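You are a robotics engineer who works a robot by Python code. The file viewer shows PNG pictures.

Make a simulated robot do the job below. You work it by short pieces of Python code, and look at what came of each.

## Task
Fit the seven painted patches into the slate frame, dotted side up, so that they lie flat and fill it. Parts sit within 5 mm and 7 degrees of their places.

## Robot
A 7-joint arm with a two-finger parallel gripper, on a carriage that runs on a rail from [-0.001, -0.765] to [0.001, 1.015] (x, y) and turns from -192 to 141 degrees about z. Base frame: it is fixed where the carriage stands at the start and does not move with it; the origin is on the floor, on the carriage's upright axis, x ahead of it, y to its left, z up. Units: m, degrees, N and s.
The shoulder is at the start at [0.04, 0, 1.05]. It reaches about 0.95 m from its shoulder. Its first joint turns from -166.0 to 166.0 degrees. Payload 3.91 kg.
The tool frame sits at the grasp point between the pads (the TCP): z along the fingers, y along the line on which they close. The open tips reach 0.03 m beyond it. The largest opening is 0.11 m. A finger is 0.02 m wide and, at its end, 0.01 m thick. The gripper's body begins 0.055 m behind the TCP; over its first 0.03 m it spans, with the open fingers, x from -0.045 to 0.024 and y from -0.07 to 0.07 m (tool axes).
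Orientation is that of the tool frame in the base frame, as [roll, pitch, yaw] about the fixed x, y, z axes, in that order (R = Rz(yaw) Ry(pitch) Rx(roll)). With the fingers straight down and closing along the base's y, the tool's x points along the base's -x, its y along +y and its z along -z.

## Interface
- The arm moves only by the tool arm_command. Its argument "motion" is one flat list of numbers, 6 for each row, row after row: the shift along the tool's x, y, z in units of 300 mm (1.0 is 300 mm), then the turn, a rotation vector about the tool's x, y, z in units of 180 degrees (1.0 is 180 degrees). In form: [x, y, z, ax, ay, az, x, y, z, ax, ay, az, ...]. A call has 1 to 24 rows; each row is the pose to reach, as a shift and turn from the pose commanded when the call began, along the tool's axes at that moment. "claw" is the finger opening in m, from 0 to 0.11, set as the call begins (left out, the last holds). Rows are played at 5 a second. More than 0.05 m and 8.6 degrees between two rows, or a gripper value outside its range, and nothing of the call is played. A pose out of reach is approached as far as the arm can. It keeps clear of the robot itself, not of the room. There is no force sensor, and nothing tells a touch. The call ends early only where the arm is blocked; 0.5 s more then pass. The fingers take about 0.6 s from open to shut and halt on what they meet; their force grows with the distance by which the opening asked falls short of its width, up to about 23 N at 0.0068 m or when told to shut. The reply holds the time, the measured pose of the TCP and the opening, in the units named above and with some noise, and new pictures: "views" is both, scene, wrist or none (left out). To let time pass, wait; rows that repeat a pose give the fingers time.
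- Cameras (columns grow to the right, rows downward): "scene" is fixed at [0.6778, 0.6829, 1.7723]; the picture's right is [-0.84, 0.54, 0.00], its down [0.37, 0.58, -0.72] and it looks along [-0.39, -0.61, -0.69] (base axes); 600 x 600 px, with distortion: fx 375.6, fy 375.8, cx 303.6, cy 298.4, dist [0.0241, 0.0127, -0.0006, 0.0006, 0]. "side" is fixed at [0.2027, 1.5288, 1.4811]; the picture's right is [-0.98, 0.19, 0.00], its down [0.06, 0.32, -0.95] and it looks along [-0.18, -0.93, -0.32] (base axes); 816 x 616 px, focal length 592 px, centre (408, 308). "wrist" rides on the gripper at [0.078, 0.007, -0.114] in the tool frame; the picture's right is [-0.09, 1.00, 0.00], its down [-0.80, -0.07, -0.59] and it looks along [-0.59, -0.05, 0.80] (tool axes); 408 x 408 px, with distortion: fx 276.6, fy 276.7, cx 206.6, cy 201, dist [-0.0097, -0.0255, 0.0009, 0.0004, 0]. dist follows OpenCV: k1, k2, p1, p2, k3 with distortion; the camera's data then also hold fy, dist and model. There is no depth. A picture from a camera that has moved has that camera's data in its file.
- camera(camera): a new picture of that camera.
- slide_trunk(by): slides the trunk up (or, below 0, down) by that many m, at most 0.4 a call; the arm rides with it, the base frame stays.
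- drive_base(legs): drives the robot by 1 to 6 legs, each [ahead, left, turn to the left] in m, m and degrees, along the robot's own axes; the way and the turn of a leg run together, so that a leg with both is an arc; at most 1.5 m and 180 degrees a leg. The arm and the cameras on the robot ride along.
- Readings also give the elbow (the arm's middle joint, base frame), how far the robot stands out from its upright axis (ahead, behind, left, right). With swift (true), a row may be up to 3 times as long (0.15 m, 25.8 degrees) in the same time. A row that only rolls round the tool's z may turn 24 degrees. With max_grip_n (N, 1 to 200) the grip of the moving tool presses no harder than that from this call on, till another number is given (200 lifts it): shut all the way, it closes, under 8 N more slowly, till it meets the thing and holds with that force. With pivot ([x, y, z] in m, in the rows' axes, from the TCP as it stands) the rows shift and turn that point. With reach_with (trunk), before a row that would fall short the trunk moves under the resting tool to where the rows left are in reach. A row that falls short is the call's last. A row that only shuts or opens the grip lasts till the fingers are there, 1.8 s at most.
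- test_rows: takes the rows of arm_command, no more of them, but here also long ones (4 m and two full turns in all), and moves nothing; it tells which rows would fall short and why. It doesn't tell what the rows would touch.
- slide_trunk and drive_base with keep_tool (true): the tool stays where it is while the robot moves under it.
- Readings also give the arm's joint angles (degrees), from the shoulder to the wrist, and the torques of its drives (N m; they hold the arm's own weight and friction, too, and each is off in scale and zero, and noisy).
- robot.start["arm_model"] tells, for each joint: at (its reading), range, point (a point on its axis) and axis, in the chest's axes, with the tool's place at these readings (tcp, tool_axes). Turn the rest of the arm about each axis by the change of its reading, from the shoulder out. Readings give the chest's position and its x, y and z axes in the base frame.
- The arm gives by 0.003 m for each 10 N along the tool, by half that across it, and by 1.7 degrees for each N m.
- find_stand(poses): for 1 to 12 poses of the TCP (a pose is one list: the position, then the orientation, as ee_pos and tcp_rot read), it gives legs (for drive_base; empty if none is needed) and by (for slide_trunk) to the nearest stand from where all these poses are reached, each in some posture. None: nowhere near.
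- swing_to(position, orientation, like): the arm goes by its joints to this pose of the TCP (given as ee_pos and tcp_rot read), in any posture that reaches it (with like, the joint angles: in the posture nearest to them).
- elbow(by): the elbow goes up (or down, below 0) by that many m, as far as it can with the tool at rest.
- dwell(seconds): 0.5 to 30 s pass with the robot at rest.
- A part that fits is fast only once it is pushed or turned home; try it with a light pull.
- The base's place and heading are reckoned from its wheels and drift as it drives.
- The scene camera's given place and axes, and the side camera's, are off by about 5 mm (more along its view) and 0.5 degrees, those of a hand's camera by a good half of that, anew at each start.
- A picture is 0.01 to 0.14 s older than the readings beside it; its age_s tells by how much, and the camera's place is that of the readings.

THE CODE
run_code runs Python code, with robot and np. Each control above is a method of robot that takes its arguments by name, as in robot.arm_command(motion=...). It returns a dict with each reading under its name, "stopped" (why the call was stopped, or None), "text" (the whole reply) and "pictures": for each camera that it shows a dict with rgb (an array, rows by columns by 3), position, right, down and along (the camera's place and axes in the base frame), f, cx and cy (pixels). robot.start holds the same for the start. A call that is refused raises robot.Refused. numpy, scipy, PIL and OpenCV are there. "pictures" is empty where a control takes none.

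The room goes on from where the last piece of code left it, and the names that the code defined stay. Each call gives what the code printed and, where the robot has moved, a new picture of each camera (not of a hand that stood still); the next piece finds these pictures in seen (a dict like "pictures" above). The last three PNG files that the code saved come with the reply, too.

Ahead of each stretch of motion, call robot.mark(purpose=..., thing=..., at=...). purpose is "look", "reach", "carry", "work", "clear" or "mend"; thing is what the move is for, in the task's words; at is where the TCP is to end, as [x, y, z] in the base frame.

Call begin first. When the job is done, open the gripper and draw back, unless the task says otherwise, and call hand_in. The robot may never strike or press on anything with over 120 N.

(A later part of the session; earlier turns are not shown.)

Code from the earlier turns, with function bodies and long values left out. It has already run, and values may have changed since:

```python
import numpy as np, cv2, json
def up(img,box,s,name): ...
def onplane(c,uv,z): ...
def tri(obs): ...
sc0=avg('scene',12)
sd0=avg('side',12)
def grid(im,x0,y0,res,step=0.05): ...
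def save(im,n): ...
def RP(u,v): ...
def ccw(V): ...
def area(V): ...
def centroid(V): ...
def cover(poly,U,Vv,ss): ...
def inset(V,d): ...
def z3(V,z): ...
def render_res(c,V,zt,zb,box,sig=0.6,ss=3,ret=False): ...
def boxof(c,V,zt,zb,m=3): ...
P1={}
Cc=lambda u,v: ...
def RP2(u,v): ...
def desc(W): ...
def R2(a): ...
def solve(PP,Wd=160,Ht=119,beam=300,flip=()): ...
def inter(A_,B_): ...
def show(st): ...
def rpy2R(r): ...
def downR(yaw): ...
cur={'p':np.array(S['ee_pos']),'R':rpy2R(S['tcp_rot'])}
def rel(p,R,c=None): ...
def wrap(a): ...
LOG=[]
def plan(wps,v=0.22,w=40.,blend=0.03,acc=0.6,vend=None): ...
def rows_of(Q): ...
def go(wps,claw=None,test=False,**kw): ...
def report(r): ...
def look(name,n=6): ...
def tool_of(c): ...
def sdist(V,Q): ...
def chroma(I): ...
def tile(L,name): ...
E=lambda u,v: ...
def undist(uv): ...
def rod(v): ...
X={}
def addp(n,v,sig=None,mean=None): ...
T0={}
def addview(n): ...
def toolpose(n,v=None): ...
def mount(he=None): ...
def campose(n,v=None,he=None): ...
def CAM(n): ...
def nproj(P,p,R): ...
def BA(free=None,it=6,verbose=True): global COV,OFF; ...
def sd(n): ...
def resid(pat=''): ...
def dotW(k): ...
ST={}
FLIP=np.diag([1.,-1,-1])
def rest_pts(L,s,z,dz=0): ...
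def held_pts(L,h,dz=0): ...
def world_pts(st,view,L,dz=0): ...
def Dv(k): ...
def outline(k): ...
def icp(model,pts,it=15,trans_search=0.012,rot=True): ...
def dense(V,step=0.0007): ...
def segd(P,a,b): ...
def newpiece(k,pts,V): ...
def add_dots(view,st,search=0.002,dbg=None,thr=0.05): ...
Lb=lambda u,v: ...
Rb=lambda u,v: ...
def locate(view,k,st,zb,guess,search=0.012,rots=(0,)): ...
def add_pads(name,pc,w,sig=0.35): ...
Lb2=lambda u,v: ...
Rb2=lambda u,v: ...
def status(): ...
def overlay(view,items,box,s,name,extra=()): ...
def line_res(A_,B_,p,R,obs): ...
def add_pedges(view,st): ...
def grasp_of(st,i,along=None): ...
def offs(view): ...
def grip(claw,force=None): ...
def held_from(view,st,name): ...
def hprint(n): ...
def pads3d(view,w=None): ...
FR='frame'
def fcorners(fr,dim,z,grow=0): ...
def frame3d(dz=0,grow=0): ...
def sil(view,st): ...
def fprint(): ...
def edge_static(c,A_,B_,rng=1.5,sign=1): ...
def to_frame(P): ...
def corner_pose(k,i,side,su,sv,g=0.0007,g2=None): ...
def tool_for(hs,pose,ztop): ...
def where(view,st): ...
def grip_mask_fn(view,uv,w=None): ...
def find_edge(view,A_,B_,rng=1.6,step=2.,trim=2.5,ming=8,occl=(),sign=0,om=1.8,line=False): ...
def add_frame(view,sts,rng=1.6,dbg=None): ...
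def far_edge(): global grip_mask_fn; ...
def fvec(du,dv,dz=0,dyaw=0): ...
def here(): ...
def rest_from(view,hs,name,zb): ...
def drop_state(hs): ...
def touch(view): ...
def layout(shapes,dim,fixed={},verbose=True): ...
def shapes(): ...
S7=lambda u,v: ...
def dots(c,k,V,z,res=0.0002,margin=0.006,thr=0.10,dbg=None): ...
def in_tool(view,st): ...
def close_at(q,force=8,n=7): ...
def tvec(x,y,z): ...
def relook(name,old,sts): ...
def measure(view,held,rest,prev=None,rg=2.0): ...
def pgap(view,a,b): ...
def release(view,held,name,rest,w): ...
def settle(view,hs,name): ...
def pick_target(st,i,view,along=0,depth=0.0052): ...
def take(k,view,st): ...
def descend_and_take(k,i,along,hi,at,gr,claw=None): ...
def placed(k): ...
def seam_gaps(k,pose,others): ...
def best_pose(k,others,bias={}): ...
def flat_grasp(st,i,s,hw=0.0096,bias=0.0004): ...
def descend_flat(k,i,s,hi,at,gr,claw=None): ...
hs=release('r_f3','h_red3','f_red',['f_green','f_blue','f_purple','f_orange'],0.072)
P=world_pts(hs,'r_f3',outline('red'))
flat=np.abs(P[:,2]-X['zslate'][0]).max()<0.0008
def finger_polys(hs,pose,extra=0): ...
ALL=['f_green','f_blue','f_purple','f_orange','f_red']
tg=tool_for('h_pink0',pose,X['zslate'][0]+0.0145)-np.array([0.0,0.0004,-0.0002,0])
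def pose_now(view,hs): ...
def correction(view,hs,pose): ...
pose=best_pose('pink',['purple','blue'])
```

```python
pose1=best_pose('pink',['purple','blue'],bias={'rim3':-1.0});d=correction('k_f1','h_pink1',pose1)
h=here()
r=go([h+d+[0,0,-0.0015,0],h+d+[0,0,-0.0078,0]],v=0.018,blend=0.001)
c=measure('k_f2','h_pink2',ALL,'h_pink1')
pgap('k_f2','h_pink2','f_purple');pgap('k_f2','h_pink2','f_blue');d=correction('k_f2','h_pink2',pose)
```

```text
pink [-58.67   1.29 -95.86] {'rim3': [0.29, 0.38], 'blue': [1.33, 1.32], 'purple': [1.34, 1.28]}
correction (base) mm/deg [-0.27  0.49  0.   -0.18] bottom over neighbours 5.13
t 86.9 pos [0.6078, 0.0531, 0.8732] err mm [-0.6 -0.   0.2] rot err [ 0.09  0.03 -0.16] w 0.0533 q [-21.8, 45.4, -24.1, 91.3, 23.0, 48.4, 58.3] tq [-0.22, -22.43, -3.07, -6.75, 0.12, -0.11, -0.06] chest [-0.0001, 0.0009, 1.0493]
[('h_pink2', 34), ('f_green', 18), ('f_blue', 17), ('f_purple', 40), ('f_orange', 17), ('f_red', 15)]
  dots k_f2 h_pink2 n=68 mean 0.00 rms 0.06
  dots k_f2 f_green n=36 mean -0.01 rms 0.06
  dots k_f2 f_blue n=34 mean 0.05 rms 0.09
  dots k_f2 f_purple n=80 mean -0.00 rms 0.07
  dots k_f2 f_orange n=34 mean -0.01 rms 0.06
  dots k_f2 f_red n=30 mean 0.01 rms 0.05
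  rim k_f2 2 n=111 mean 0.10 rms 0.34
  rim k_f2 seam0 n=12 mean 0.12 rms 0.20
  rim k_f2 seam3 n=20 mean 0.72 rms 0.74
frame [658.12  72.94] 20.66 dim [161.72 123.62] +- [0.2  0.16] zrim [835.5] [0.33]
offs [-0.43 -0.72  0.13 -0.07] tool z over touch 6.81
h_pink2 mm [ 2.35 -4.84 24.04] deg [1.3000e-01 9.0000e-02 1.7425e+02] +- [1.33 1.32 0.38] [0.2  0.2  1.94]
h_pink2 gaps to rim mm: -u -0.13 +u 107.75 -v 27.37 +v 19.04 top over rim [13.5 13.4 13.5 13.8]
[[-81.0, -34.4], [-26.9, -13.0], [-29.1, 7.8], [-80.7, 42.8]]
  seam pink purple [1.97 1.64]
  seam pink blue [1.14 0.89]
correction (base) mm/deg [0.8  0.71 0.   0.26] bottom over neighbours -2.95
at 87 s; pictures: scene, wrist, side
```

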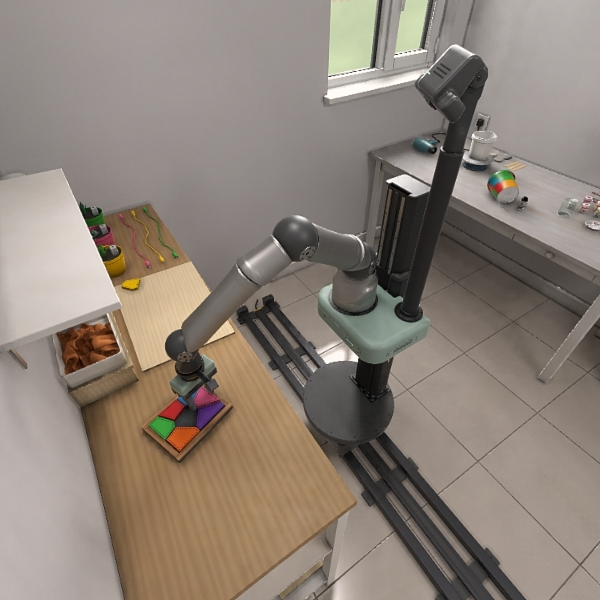

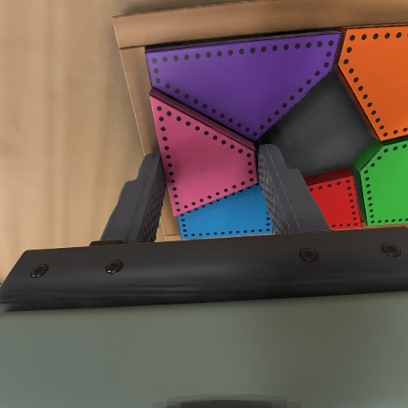

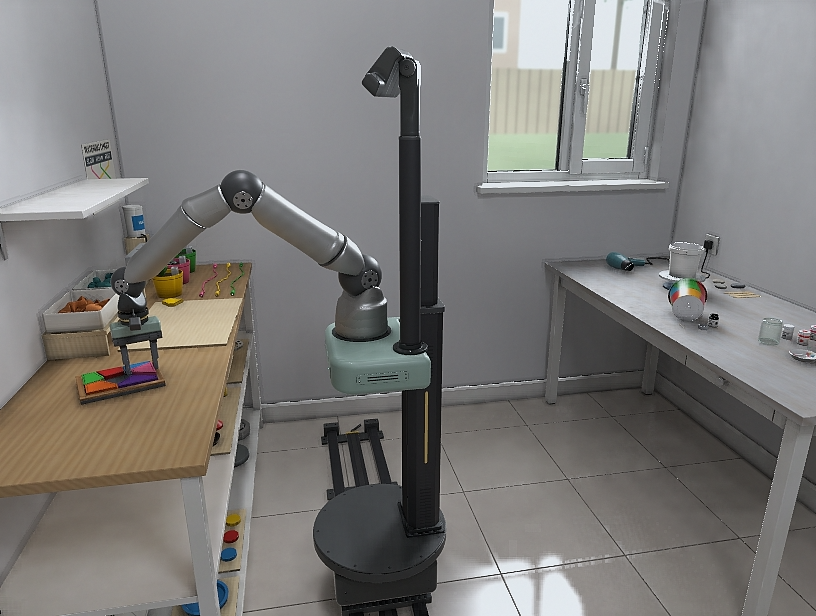

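```python
h=here();dd=fvec(0.0013,0.0002,0,0.2)
r=go([h+dd+[0,0,-0.0004,0],h+dd+[0,0,-0.0059,0]],v=0.014,blend=0.0006)
c=measure('k_f3','h_pink3',ALL,'h_pink2')
pgap('k_f3','h_pink3','f_purple');pgap('k_f3','h_pink3','f_blue');d=correction('k_f3','h_pink3',pose)
up(c['rgb'],(100,0,408,245),4,'b.png')
```

```text
t 88.4 pos [0.6087, 0.0541, 0.8668] err mm [-0.9  0.4 -0.3] rot err [ 0.09  0.03 -0.36] w 0.0533 q [-21.7, 46.0, -23.8, 91.1, 23.2, 47.9, 58.3] tq [0.04, -22.06, -2.82, -6.5, 0.1, -0.12, -0.04] chest [-0.0001, 0.0009, 1.0493]
[('h_pink3', 34), ('f_green', 12), ('f_blue', 17), ('f_purple', 40), ('f_orange', 17), ('f_red', 10)]
  dots k_f3 h_pink3 n=68 mean 0.00 rms 0.06
  dots k_f3 f_green n=24 mean 0.00 rms 0.05
  dots k_f3 f_blue n=34 mean 0.03 rms 0.08
  dots k_f3 f_purple n=80 mean -0.00 rms 0.07
  dots k_f3 f_orange n=34 mean -0.00 rms 0.06
  dots k_f3 f_red n=20 mean 0.01 rms 0.03
  rim k_f3 2 n=113 mean 0.07 rms 0.34
  rim k_f3 seam3 n=20 mean 0.64 rms 0.66
frame [658.11  72.94] 20.67 dim [161.67 123.57] +- [0.2  0.15] zrim [835.54] [0.33]
offs [-0.68 -0.    0.28 -0.26] tool z over touch 1.04
h_pink3 mm [ 2.35 -4.83 24.04] deg [1.3000e-01 7.0000e-02 1.7425e+02] +- [1.28 1.28 0.37] [0.2  0.2  1.84]
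h_pink3 gaps to rim mm: -u 1.16 +u 106.40 -v 28.31 +v 18.05 top over rim [7.7 7.6 7.7 8. ]
[[-79.7, -33.5], [-25.6, -12.0], [-27.8, 8.8], [-79.4, 43.7]]
  seam pink purple [0.43 0.11]
  seam pink blue [1.52 1.28]
correction (base) mm/deg [-0.1  -0.66  0.    0.27] bottom over neighbours -8.71
at 88 s; pictures: scene, wrist, side, b.png
```

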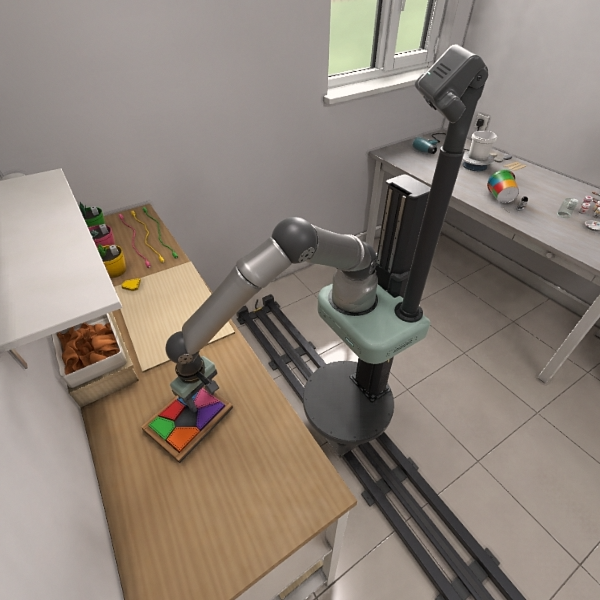

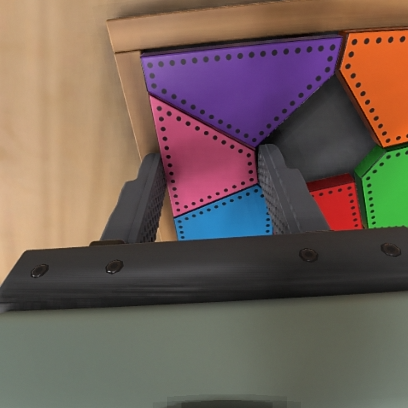

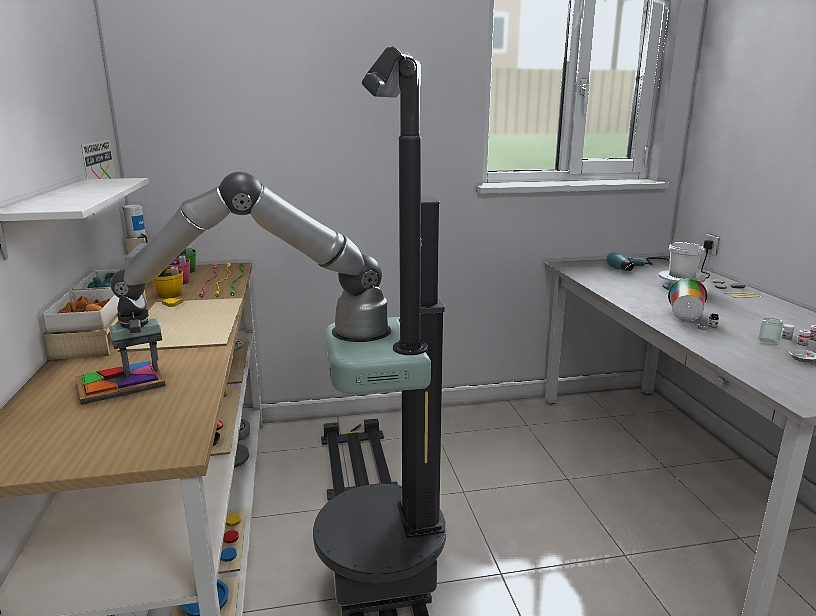

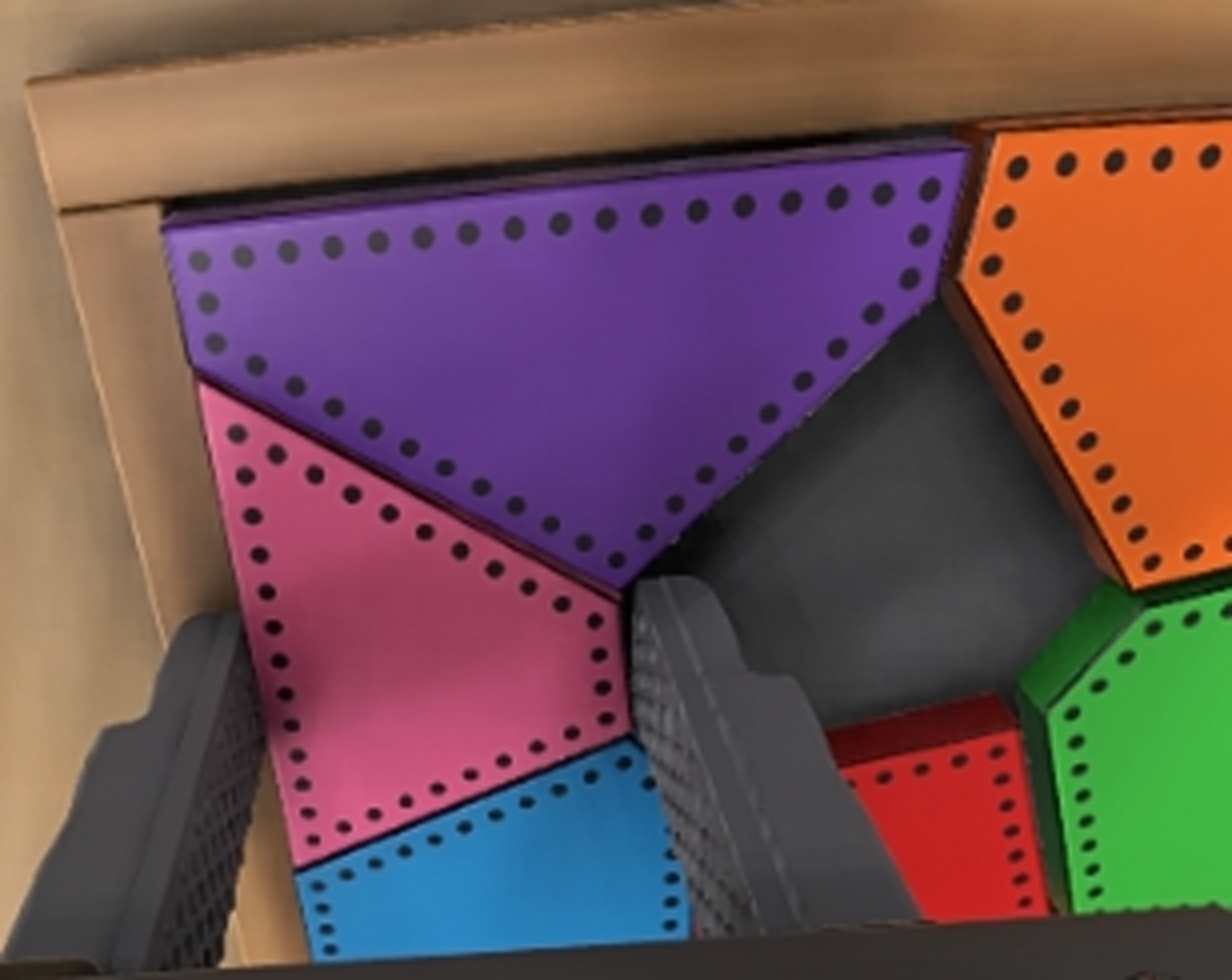

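```python
hs=release('k_f4','h_pink3','f_pink',ALL,0.070)
P=world_pts(hs,'k_f4',outline('pink'));flat=np.abs(P[:,2]-X['zslate'][0]).max()<0.0008;print('flat',flat)
if flat: settle('k_f4',hs,'f_pink');pgap('k_f4','f_pink','f_purple');pgap('k_f4','f_pink','f_blue')
print('pot near rim',tri([(sc0,Cc(455,443)),(sd0,S7(985,325))]),'base',onplane(CAM('p_hi'),[E(120,610)],0.823),'rim',onplane(CAM('p_hi'),[E(0,722),E(60,728),E(120,748)],0.90))
print('label top',tri([(sc0,Cc(455,382)),(sd0,S7(1012,260))]),'plant',tri([(sc0,Cc(403,380)),(sd0,S7(925,225))]))
O=P1['yellow']
for i in range(6):
    a,b=O[i],O[(i+1)%6];e=(b-a)/np.linalg.norm(b-a);nin=np.array([-e[1],e[0]]);print(i,round(np.degrees(np.arctan2(e[1],e[0])),1),np.round(np.c_[(O-a)@e,(O-a)@nin]*1000,0).tolist())
print(centroid(O))
```

```text
t 89.0 pos [0.6087, 0.0541, 0.8667] err mm [-0.9  0.4 -0.4] rot err [ 0.09  0.03 -0.36] w 0.0703 q [-21.7, 46.1, -23.8, 91.1, 23.2, 47.9, 58.3] tq [-0.12, -22.35, -3.06, -6.85, 0.09, -0.05, -0.04] chest [-0.0001, 0.0009, 1.0493]
stopped None
[('h_pink3r', 34), ('f_green', 12), ('f_blue', 21), ('f_purple', 40), ('f_orange', 17), ('f_red', 11)]
h_pink3r mm [ 2.42 -4.91 25.42] deg [-1.1000e-01 -1.5000e-01  1.7426e+02] +- [1.24 1.24 0.37] [0.21 0.2  1.75]
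h_pink3r gaps to rim mm: -u 1.01 +u 106.50 -v 28.39 +v 17.92 top over rim [6.3 6.3 6.3 6.3]
[[-79.8, -33.4], [-25.7, -11.9], [-27.9, 8.9], [-79.5, 43.8]]
slate tops over rim [6.47]
  dots k_f4 h_pink3r n=68 mean -0.00 rms 0.06
  dots k_f4 f_green n=24 mean 0.00 rms 0.06
  dots k_f4 f_blue n=42 mean 0.01 rms 0.07
  dots k_f4 f_purple n=80 mean -0.00 rms 0.07
  dots k_f4 f_orange n=34 mean 0.00 rms 0.07
  dots k_f4 f_red n=22 mean 0.01 rms 0.03
  rim k_f4 2 n=113 mean 0.07 rms 0.34
  rim k_f4 seam3 n=20 mean 0.50 rms 0.52
flat True
  dots k_f4 f_pink n=68 mean 0.00 rms 0.06
f_pink gaps to rim mm: -u 1.02 +u 106.52 -v 28.51 +v 17.85 top over rim [6.5 6.5 6.5 6.5]
[[-79.8, -33.3], [-25.7, -11.8], [-27.9, 9.0], [-79.5, 43.9]]
  seam pink purple [0.36 0.02]
  seam pink blue [1.74 1.48]
pot near rim (array([ 0.66525992, -0.64941243,  0.90025862]), [array([ 1.17, -1.44]), array([-1.65,  1.06])]) base [[ 0.63288435 -0.68324857  0.823     ]] rim [[ 0.62949664 -0.69335429  0.9       ]
 [ 0.63452592 -0.67041714  0.9       ]
 [ 0.64724263 -0.65114522  0.9       ]]
label top (array([ 0.6503984 , -0.698599  ,  0.92619313]), [array([-0.26,  0.34]), array([ 0.37, -0.26])]) plant (array([ 0.68988274, -0.69148926,  0.94835105]), [array([-0.17,  0.22]), array([ 0.24, -0.16])])
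0 39.8 [[0.0, 0.0], [21.0, -0.0], [33.0, 6.0], [34.0, 52.0], [21.0, 65.0], [-24.0, 42.0]]
1 66.5 [[-18.0, 9.0], [0.0, 0.0], [14.0, -0.0], [36.0, 40.0], [29.0, 58.0], [-22.0, 58.0]]
2 128.1 [[-7.0, 33.0], [-7.0, 12.0], [0.0, 0.0], [46.0, 0.0], [58.0, 14.0], [34.0, 59.0]]
3 176.0 [[-11.0, 61.0], [-26.0, 47.0], [-31.0, 34.0], [0.0, 0.0], [19.0, 0.0], [35.0, 48.0]]
4 -113.0 [[48.0, 48.0], [30.0, 58.0], [16.0, 58.0], [-6.0, 18.0], [0.0, 0.0], [51.0, -0.0]]
5 -19.9 [[48.0, -0.0], [59.0, 18.0], [60.0, 32.0], [21.0, 56.0], [3.0, 51.0], [0.0, 0.0]]
[ 0.64942927 -0.5550551 ]
at 89 s; pictures: scene, wrist, side
```

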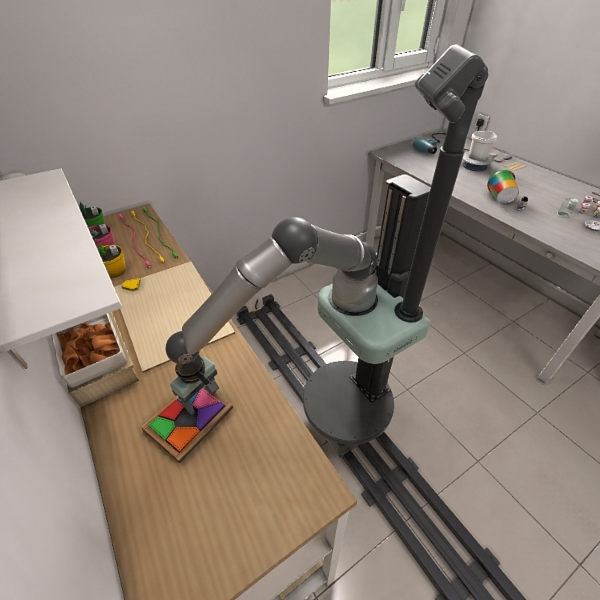

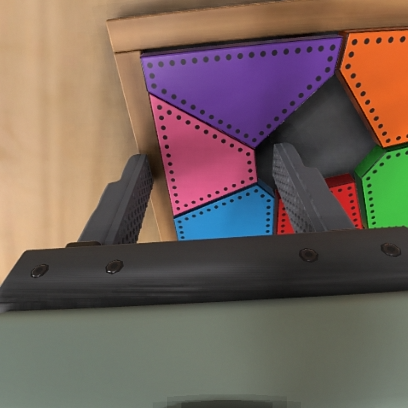

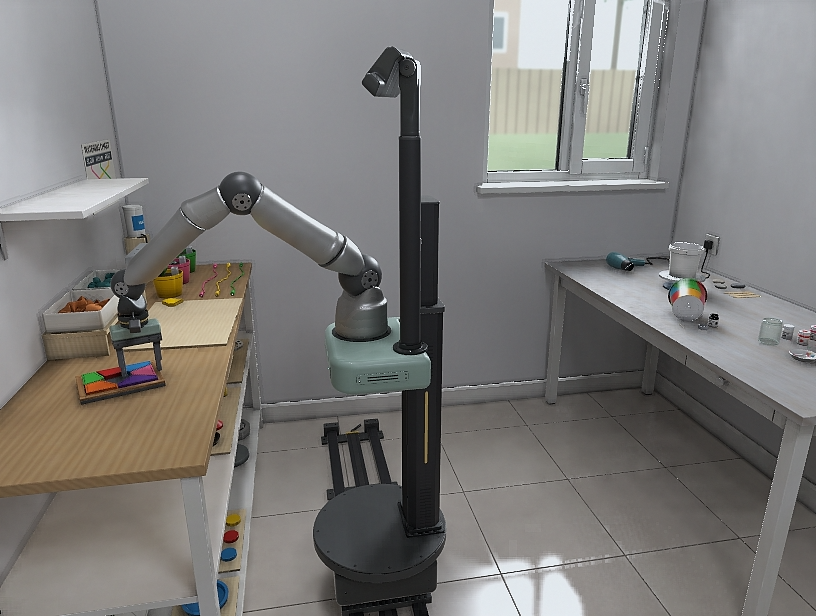

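```python
r=go([here()+[0,0,0.03,0],(0.612,0.02,0.935,114)],blend=0.025,acc=0.5)
robot.mark(purpose='reach',thing='yellow patch',at=[0.640,-0.548,0.864])
b0=np.array(r['robot x, y, heading']);e0=np.array(r['ee_pos'])
r=robot.drive_base(legs=[[0,-0.22,0]]);LOG.append(r);print(r['text'])
b1=np.array(r['robot x, y, heading']);dh=b1[2]-b0[2]
cur['p'][:2]=R2(np.radians(dh))@(cur['p'][:2]-b0[:2])+b1[:2];cur['yaw']+=dh;cur['R']=downR(cur['yaw']);report(r)
```

```text
t 90.3 pos [0.6134, 0.0209, 0.9365] err mm [1.4 0.9 1.5] rot err [ 0.17 -0.14 -0.  ] w 0.0703 q [-19.2, 40.0, -25.2, 89.4, 19.7, 55.0, 53.7] tq [-0.25, -20.7, -3.58, -7.81, 0.1, -0.01, 0.02] chest [-0.0001, 0.0009, 1.0492]
t: 92.2
ee_pos: [0.6123, -0.2002, 0.9356]
tcp_rot: [179.8, -0.1, 113.9]
gripper_width: 0.0703
joint angles: [-19.2, 40.0, -25.2, 89.4, 19.7, 55.0, 53.8]
joint torques: [-0.2, -20.85, -3.19, -7.61, 0.03, -0.08, 0.0]
elbow: [0.3005, -0.1447, 1.3207]
trunk travel left (down, up): [-0.495, 0.095]
robot x, y, heading: [0.0013, -0.2203, -0.0]
stands out: [0.673, 0.209, 1.446, 0.755]
chest position: [0.0, -0.2188, 1.0498]
chest axes: [[1.0, -0.0015, 0.0], [0.0015, 1.0, 0.0], [0.0, 0.0, 1.0]]
t 92.2 pos [0.6123, -0.2002, 0.9356] err mm [1.2 0.6 0.6] rot err [ 0.17 -0.14 -0.1 ] w 0.0703 q [-19.2, 40.0, -25.2, 89.4, 19.7, 55.0, 53.8] tq [-0.2, -20.85, -3.19, -7.61, 0.03, -0.08, 0.0] chest [0.0, -0.2188, 1.0498]
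at 92 s; pictures: scene, wrist, side
```

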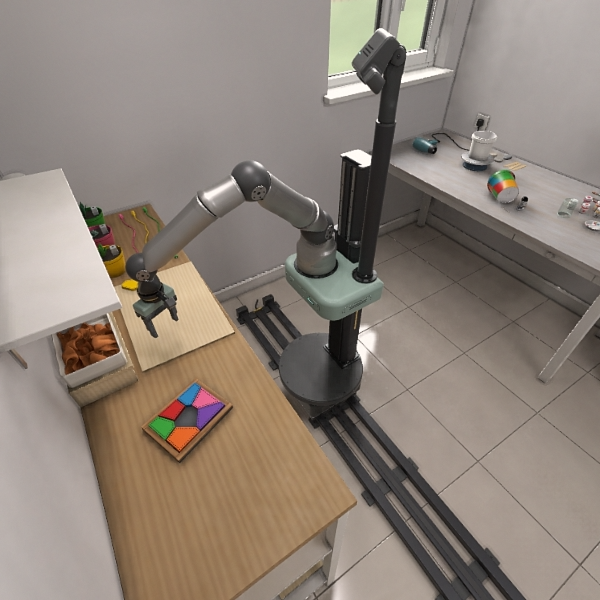

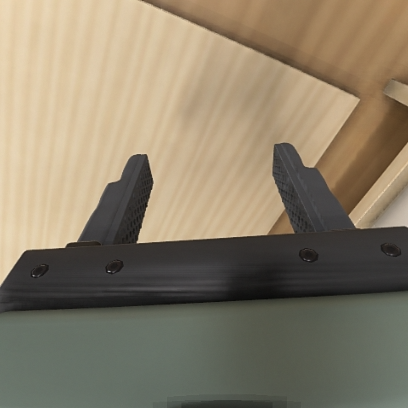

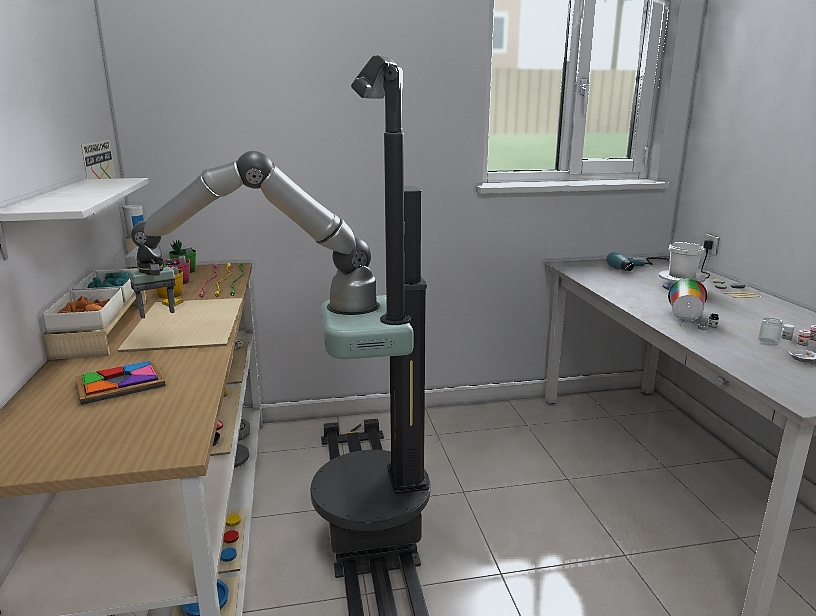

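```python
r=go([(0.630,-0.52,0.932,127),(0.634,-0.545,0.895,128)],blend=0.035,acc=0.8,claw=0.08)
c=look('y_hi');addview('y_hi')
D=[];pts,_=dots(CAM('y_hi'),'yellow',P1['yellow'],X['zboard'][0],thr=0.05,margin=0.014,dbg=D);print(len(pts))
newpiece('yellow',pts,P1['yellow']);print(add_dots('y_hi','s_yellow',dbg=D));BA();resid('y_hi');tile(D,'a.png');print(desc(outline('yellow')))
LAY,WALLS,PAIRS=layout(shapes(),X['fdim']*1000)
RING=['green','blue','purple','orange','red','pink'];ALL=['f_'+k for k in RING]
pose=best_pose('yellow',RING);print(np.round((outline('yellow')@R2(pose[2]).T+pose[:2])*1000,1));print(grasp_of('s_yellow',2));print(offs('y_hi'))
```

```text
t 95.1 pos [0.6363, -0.5462, 0.897] err mm [ 2.3 -1.2  2. ] rot err [ 0.48 -0.13 -0.3 ] w 0.0801 q [19.3, 58.5, -19.9, 58.7, 19.0, 65.8, 14.1] tq [-0.14, -26.11, -2.83, -7.9, 0.08, -0.1, 0.01] chest [0.0008, -0.2209, 1.0509]
34
yellow [3, 2, 8, 3, 9, 9] [5.92 6.06 5.27 4.92 5.05 4.93]
(np.int64(34), 34)
  dots y_hi s_yellow n=68 mean -0.00 rms 0.06
area 2812 L [21.1 15.6 46.1 19.2 52.7 50.8] ang [127.5 141.8 123.5 131.9 112.1  83.2]
wall gap 1.29, patch gap 1.25, rms 0.03
[('green', 1, [1.3, 1.3]), ('green', 0, [1.3, 1.3]), ('purple', 2, [1.3, 1.3]), ('purple', 3, [1.3, 1.3]), ('orange', 1, [1.3, 1.3]), ('orange', 2, [1.3, 1.3]), ('blue', 3, [1.3, 1.3]), ('blue', 0, [1.3, 1.3]), ('pink', 3, [1.3, 1.3]), ('red', 0, [1.3, 1.3])]
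[('green', 'orange', [1.3, 1.2]), ('green', 'yellow', [1.2, 1.3]), ('green', 'red', [1.3, 1.2]), ('purple', 'yellow', [1.2, 1.2]), ('orange', 'purple', [1.3, 1.3]), ('orange', 'yellow', [1.3, 1.2]), ('blue', 'red', [1.3, 1.2]), ('blue', 'yellow', [1.3, 1.2]), ('blue', 'pink', [1.2, 1.3]), ('pink', 'yellow', [1.2, 1.3]), ('pink', 'purple', [1.2, 1.3]), ('red', 'yellow', [1.2, 1.2])]
yellow [   5.87    4.62 -117.42] {'green': [1.78, 1.75], 'purple': [2.01, 1.83], 'orange': [1.41, 1.51], 'blue': [2.07, 2.07], 'pink': [1.45, 1.46], 'red': [1.61, 1.5]}
[[-26.4   8.4]
 [-24.1 -12.6]
 [-13.2 -23.8]
 [ 32.  -15.1]
 [ 41.9   1.3]
 [ 10.4  43.5]]
edge len 46.1, vertex at 35.8, centroid at 24.2, width 61.6
(array([ 0.63032781, -0.54634072]), np.float64(128.1965829440286), np.float64(0.06161726232046919))
[ 0.00264334 -0.00099641  0.00163479 -0.27966556]
at 95 s; pictures: scene, wrist, side, a.png
```

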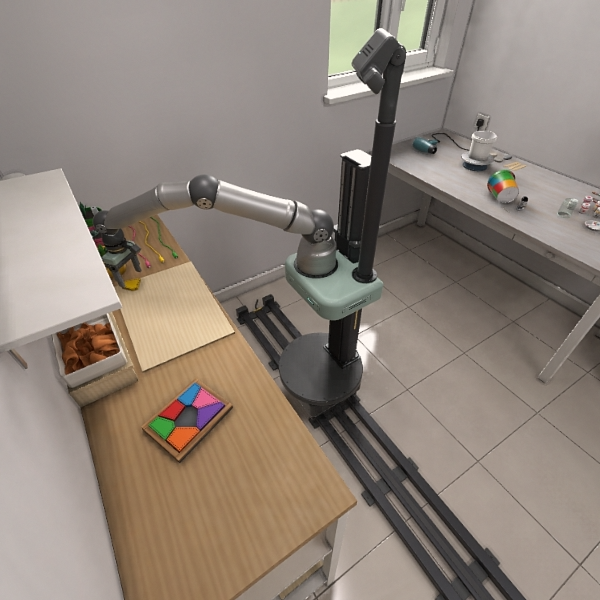

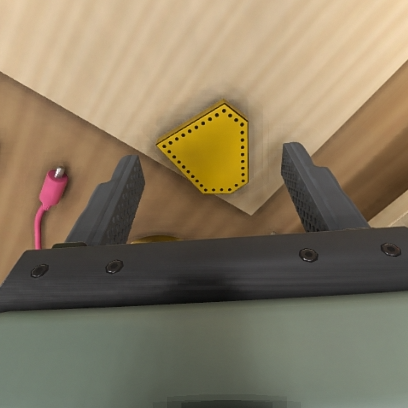

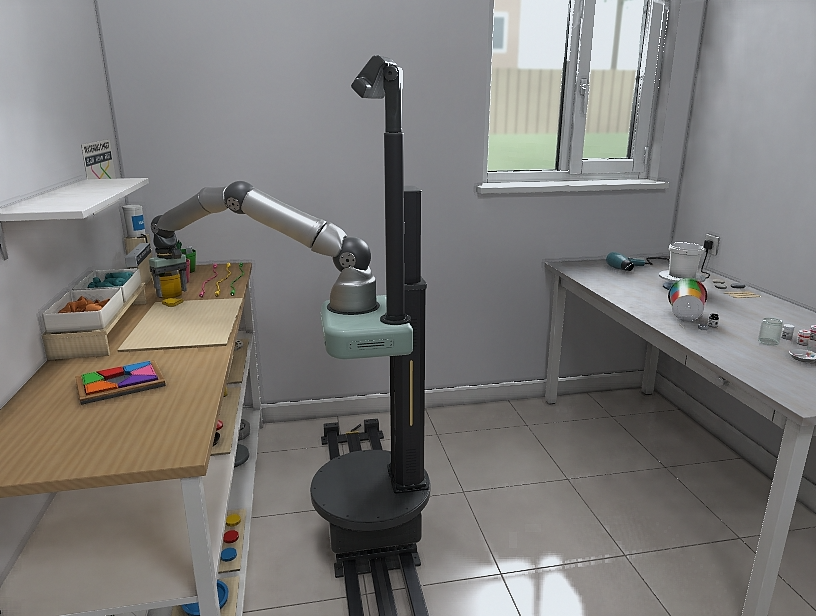

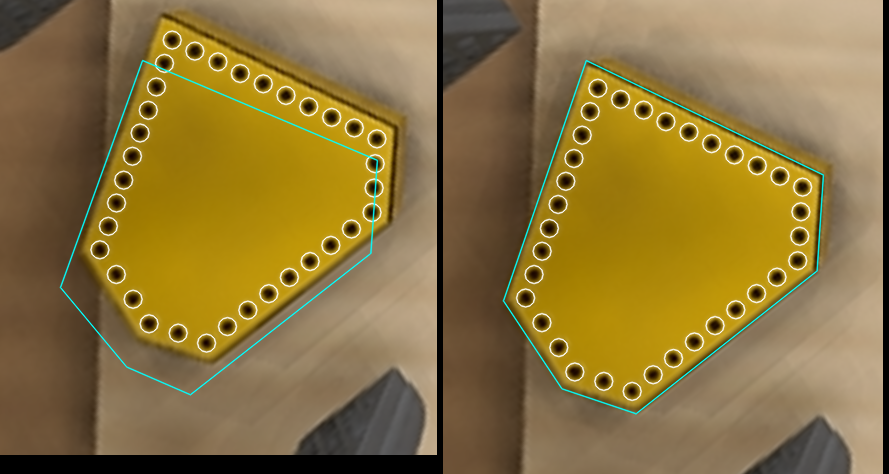

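```python
g,yaw,w=grasp_of('s_yellow',2,-0.0025)
tg=np.r_[g,X['zboard'][0]+0.0253,yaw]-(0.5*offs('y_hi')+0.5*np.array([0.0005,0,-0.0003,0]));print(tg)
r=go([tg+[0,0,0.014,0],tg],v=0.08,blend=0.011)
c=look('y_at');addview('y_at');n=add_dots('y_at','s_yellow',0.003);print(n);BA();resid('y_at');Q=in_tool('y_at','s_yellow')
dy=(Q[:,1].max()+Q[:,1].min())/2;dz=Q[:,2].mean()-0.0253;print(dy,dz)
if n[0]>20 and abs(dy)<0.004 and abs(dz)<0.003:
    r=close_at(here()+tvec(0,dy,dz)) if (abs(dz)>0.0006 or abs(dy)>0.0015) else grip(0.0,8)
    c=look('y_grip');addview('y_grip');held_from('y_grip','s_yellow','h_yellow0')
    print(add_dots('y_grip','h_yellow0',0.003));BA();resid('y_grip');hprint('h_yellow0');Q=in_tool('y_grip','h_yellow0')
    pose=best_pose('yellow',RING)
    tg=tool_for('h_yellow0',pose,X['zslate'][0]+0.0165);print(tg)
    path=[here()+[-0.003,0.003,0.065,0],(0.60,-0.40,0.935,112),(0.625,-0.06,0.935,55),tg+[0,0,0.035,3],tg]
    Q=go(path,test=True,blend=0.04,acc=0.8,v=0.235);print(np.round(Q,3))
```

```text
edge len 46.1, vertex at 35.8, centroid at 24.2, width 61.6
[  0.63030204  -0.54780725   0.86413179 128.33641573]
t 97.0 pos [0.6307, -0.5466, 0.8652] err mm [0.4 1.2 1.1] rot err [ 0.36  0.03 -0.14] w 0.0801 q [19.6, 60.0, -19.2, 61.0, 19.3, 62.0, 12.9] tq [-0.33, -27.03, -3.0, -7.51, 0.1, -0.08, 0.02] chest [0.0008, -0.2208, 1.0509]
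(np.int64(34), 34)
  dots y_at s_yellow n=68 mean 0.00 rms 0.06
s_yellow in tool mm [[-42.3, -3.9, 25.4], [-44.0, 17.2, 25.5], [-35.3, 30.3, 25.7], [10.8, 30.3, 25.9], [23.6, 16.0, 25.8], [0.5, -31.4, 25.5]]
-0.0005362056281547293 0.00033622953560989016
t 98.8 pos [0.6308, -0.5466, 0.8652] err mm [0.5 1.2 1.1] rot err [ 0.36  0.03 -0.14] w 0.0606 q [19.6, 60.0, -19.2, 61.0, 19.3, 62.0, 12.9] tq [0.16, -26.75, -2.88, -8.01, 0.09, -0.02, -0.04] chest [0.0008, -0.2209, 1.0509]
stopped None
(np.int64(34), 34)
  dots y_grip h_yellow0 n=68 mean -0.00 rms 0.06
h_yellow0 mm [-11.33   6.53  25.65] deg [   0.36   -0.28 -128.47] +- [1.21 1.19 0.45] [0.2  0.18 2.02]
h_yellow0 in tool mm [[-42.3, -3.5, 25.4], [-44.2, 17.6, 25.6], [-35.6, 30.8, 25.7], [10.6, 31.0, 25.9], [23.5, 16.7, 25.9], [0.6, -30.8, 25.5]]
yellow [   5.88    4.63 -117.38] {'green': [1.69, 1.69], 'purple': [2.0, 1.77], 'orange': [1.36, 1.44], 'blue': [2.02, 2.0], 'pink': [1.4, 1.41], 'red': [1.53, 1.46]}
[ 0.66816323  0.09087229  0.88418857 31.77970517]
20 rows; every row is in reach
[[ 6.30000e-01 -5.48000e-01  8.66000e-01  1.28336e+02]
 [ 6.30000e-01 -5.47000e-01  8.81000e-01  1.28336e+02]
 [ 6.27000e-01 -5.41000e-01  9.10000e-01  1.27809e+02]
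 [ 6.20000e-01 -5.05000e-01  9.30000e-01  1.23896e+02]
 [ 6.12000e-01 -4.61000e-01  9.33000e-01  1.18904e+02]
 [ 6.04000e-01 -4.17000e-01  9.34000e-01  1.13757e+02]
 [ 6.02000e-01 -3.72000e-01  9.35000e-01  1.07205e+02]
 [ 6.05000e-01 -3.27000e-01  9.35000e-01  9.97120e+01]
 [ 6.09000e-01 -2.82000e-01  9.35000e-01  9.21670e+01]
 [ 6.12000e-01 -2.37000e-01  9.35000e-01  8.46220e+01]
 [ 6.15000e-01 -1.92000e-01  9.35000e-01  7.70770e+01]
 [ 6.19000e-01 -1.47000e-01  9.35000e-01  6.95320e+01]
 [ 6.22000e-01 -1.02000e-01  9.35000e-01  6.19870e+01]
 [ 6.28000e-01 -5.70000e-02  9.34000e-01  5.48510e+01]
 [ 6.38000e-01 -1.30000e-02  9.30000e-01  4.87460e+01]
 [ 6.51000e-01  3.00000e-02  9.26000e-01  4.29600e+01]
 [ 6.62000e-01  7.10000e-02  9.21000e-01  3.74130e+01]
 [ 6.68000e-01  9.10000e-02  9.01000e-01  3.32060e+01]
 [ 6.68000e-01  9.10000e-02  8.86000e-01  3.19730e+01]
 [ 6.68000e-01  9.10000e-02  8.84000e-01  3.17800e+01]]
at 99 s; pictures: scene, wrist, side
```

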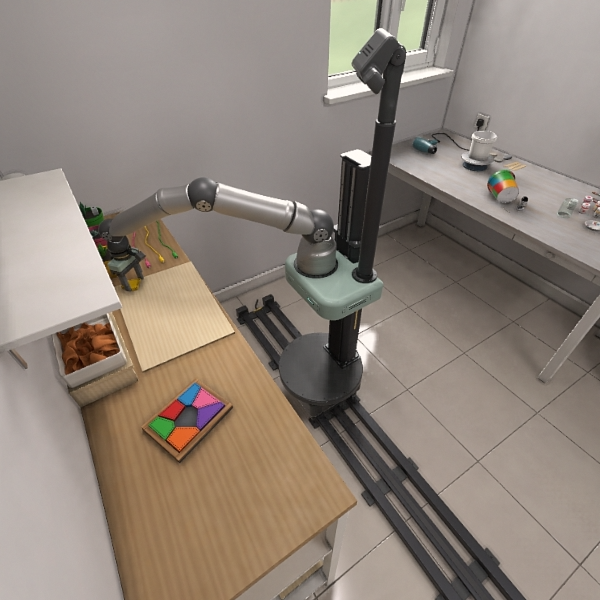

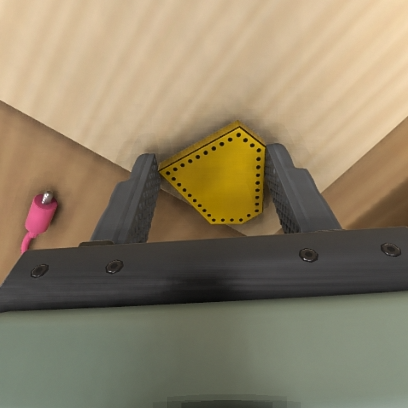

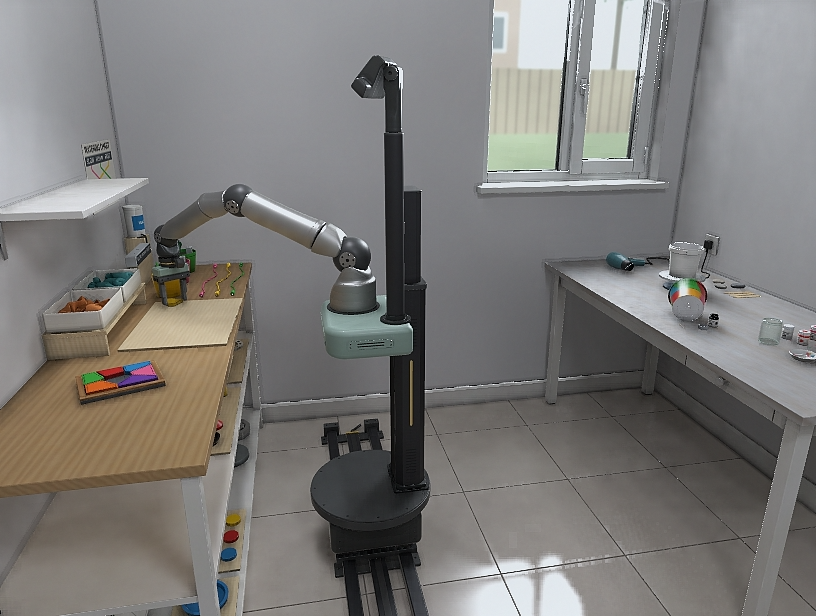

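```python
robot.mark(purpose='carry',thing='yellow patch',at=[float(tg[0]),float(tg[1]),0.873])
r=go(path,blend=0.04,acc=1.0,v=0.225)
DRIFT=np.zeros(3)
def measure2(view,held,prev,search=0.006):
    global DRIFT
    c=look(view);addview(view);T0[view]=(T0[view][0]+DRIFT,T0[view][1])
    addp('v_'+view,np.zeros(6),[.004,.004,.0008,np.radians(.1),np.radians(.1),np.radians(.3)])
    cc=CAM(view);Ms=[];Ps=[]
    for s in ALL:
        k=ST[s][0];P,_=dots(cc,k,world_pts(s,view,outline(k))[:,:2],X['zslate'][0],thr=0.05,margin=search);Ps.append(P);Ms.append(world_pts(s,view,dotW(k)@Dv(k))[:,:2])
    R,t=icp(np.vstack(Ms),np.vstack(Ps),trans_search=search,rot=False);print('ring appears shifted by',np.round(t*1000,2));X['v_'+view][:2]=-t
    sts=list(ALL)
    if held: addp(held,X[prev],[.005,.005,.005,.05,.05,.1]);ST[held]=(ST[prev][0],'held',None);sts=[held]+sts
    print([(s,int(np.ravel(add_dots(view,s,0.003 if s==held else 0.001))[0])) for s in sts]);BA()
    resid(view+' ');print('view shift',np.round(X['v_'+view][:3]*1000,2),np.round(np.degrees(X['v_'+view][3:]),2))
    if held:
        hprint(held);pn,z=pose_now(view,held);print({n:np.round(v,2).tolist() for n,v in seam_gaps(ST[held][0],pn,RING).items()})
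        print('top over neighbours',np.round((world_pts(held,view,outline(ST[held][0]))[:,2]-X['zslate'][0])*1000,2),'tips over neighbours',round((toolpose(view)[0][2]-X['zslate'][0]-0.0303)*1000,2))
    return c
c=measure2('y_f1','h_yellow1','h_yellow0',0.008);hprint('h_yellow0')
pose=best_pose('yellow',RING);d=correction('y_f1','h_yellow1',pose)
overlay('y_f1',['h_yellow1']+ALL,(40,0,360,250),4,'a.png',[(frame3d(),(255,255,255))])
```

```text
t 103.5 pos [0.6696, 0.0918, 0.8839] err mm [ 1.4  0.9 -0.3] rot err [ 0.3  -0.29 -0.08] w 0.0606 q [-41.2, 67.0, -38.1, 50.0, 36.9, 72.0, 159.5] tq [-0.3, -28.08, -4.49, -7.02, 0.08, -0.19, -0.04] chest [0.0008, -0.2209, 1.0508]
ring appears shifted by [0.5  0.03]
[('h_yellow1', 34), ('f_green', 34), ('f_blue', 3), ('f_purple', 6), ('f_orange', 34), ('f_red', 13), ('f_pink', 6)]
  dots y_f1 h_yellow1 n=68 mean 0.00 rms 0.07
  dots y_f1 f_green n=68 mean 0.00 rms 0.07
  dots y_f1 f_blue n=6 mean -0.04 rms 0.06
  dots y_f1 f_purple n=12 mean 0.06 rms 0.10
  dots y_f1 f_orange n=68 mean -0.01 rms 0.07
  dots y_f1 f_red n=26 mean 0.01 rms 0.05
  dots y_f1 f_pink n=12 mean 0.01 rms 0.06
view shift [-0.39  0.11  0.48] [-0.03 -0.03  0.06]
h_yellow1 mm [-11.29   6.53  25.65] deg [   0.37   -0.29 -128.47] +- [1.17 1.15 0.45] [0.2  0.18 1.9 ]
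{'green': [1.42, 1.4], 'purple': [1.96, 1.68], 'orange': [0.1, 0.13], 'blue': [3.34, 3.3], 'pink': [2.39, 2.38], 'red': [2.32, 2.2]}
top over neighbours [16.72 16.53 16.43 16.52 16.68 17.05] tips over neighbours 12.14
h_yellow0 mm [-11.33   6.53  25.65] deg [   0.35   -0.27 -128.47] +- [1.17 1.15 0.45] [0.2  0.18 1.9 ]
yellow [   5.89    4.62 -117.39] {'green': [1.69, 1.69], 'purple': [2.01, 1.77], 'orange': [1.36, 1.44], 'blue': [2.03, 2.0], 'pink': [1.4, 1.4], 'red': [1.53, 1.46]}
correction (base) mm/deg [-0.51 -1.2   0.    0.05] bottom over neighbours 6.69
at 104 s; pictures: scene, wrist, side, a.png
```

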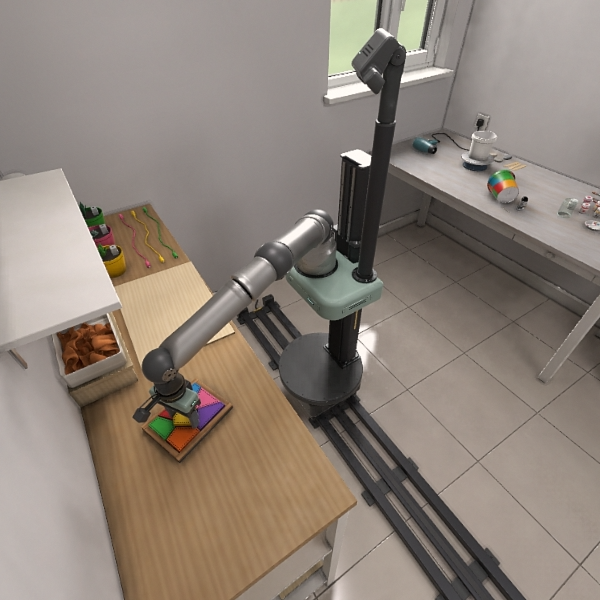

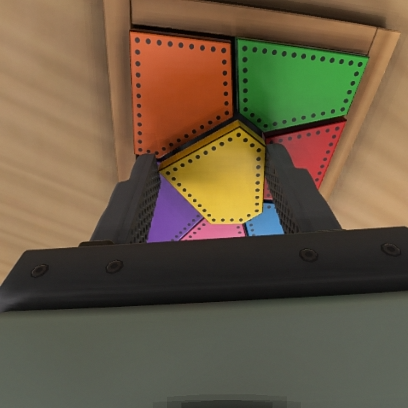

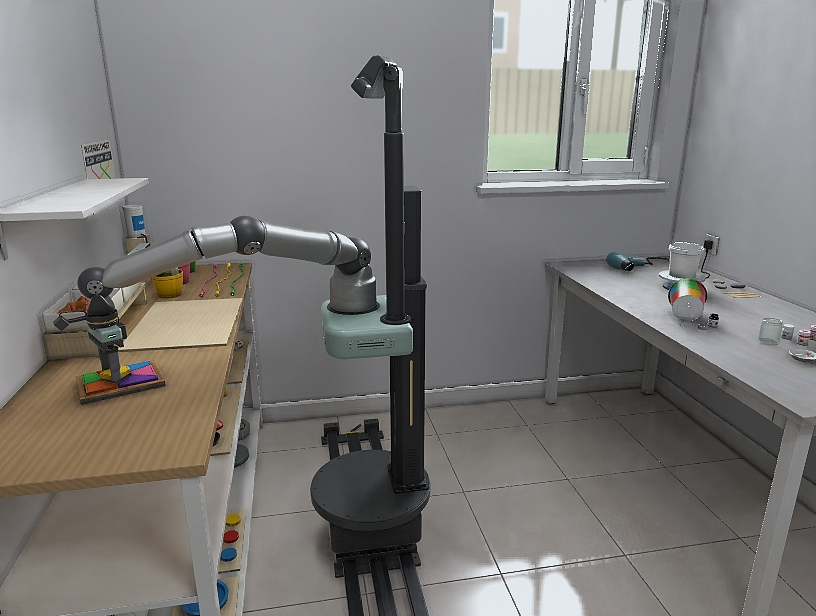

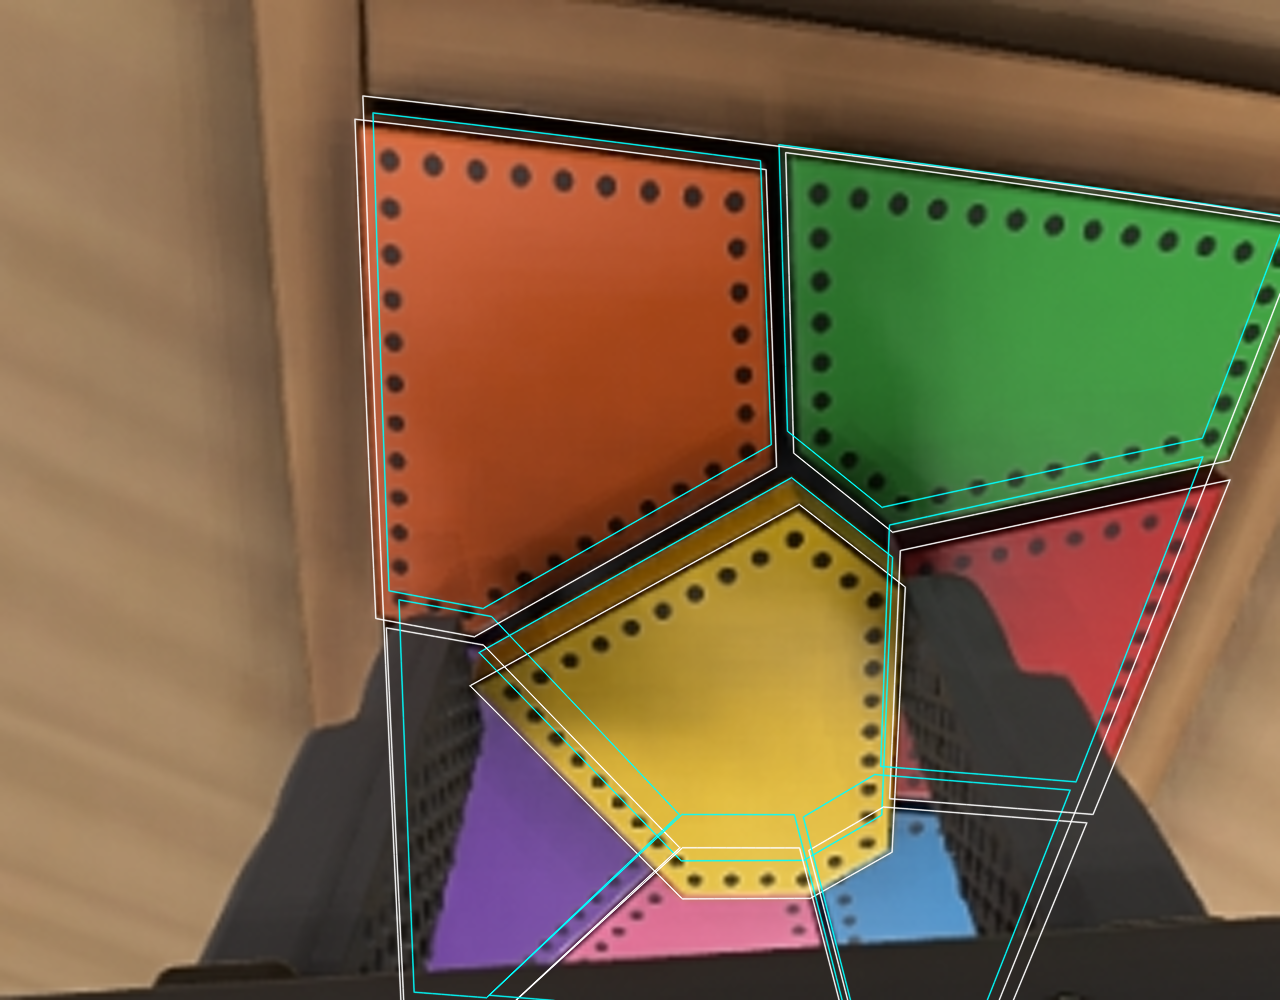

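```python
h=here()
r=go([h+d*0.8+[0,0,-0.0052,0]],v=0.018)
c=measure2('y_f2','h_yellow2','h_yellow1',0.003);d=correction('y_f2','h_yellow2',pose)
```

```text
t 104.8 pos [0.6699, 0.0908, 0.8811] err mm [2.1 0.9 2.1] rot err [ 0.24 -0.2  -0.02] w 0.0606 q [-41.1, 67.2, -38.0, 50.3, 36.9, 71.5, 159.3] tq [-0.66, -28.08, -4.37, -6.69, 0.1, -0.1, -0.07] chest [0.0008, -0.2209, 1.0508]
ring appears shifted by [-0.01 -0.42]
few dots y_f2 f_blue
[('h_yellow2', 34), ('f_green', 34), ('f_blue', 0), ('f_purple', 5), ('f_orange', 34), ('f_red', 13), ('f_pink', 4)]
  dots y_f2 h_yellow2 n=68 mean 0.00 rms 0.07
  dots y_f2 f_green n=68 mean 0.00 rms 0.06
  dots y_f2 f_purple n=10 mean 0.03 rms 0.08
  dots y_f2 f_orange n=68 mean -0.00 rms 0.06
  dots y_f2 f_red n=26 mean -0.00 rms 0.06
  dots y_f2 f_pink n=8 mean 0.01 rms 0.03
view shift [-0.12  0.34 -0.31] [-0.02 -0.07  0.02]
h_yellow2 mm [-11.27   6.52  25.62] deg [   0.36   -0.27 -128.47] +- [1.14 1.12 0.45] [0.2  0.18 1.81]
{'green': [0.89, 0.9], 'purple': [2.74, 2.51], 'orange': [0.96, 1.06], 'blue': [2.33, 2.3], 'pink': [2.09, 2.1], 'red': [1.07, 1.01]}
top over neighbours [12.79 12.61 12.53 12.66 12.81 13.13] tips over neighbours 8.21
correction (base) mm/deg [-0.8   0.04  0.   -0.02] bottom over neighbours 2.79
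at 105 s; pictures: scene, wrist, side
```

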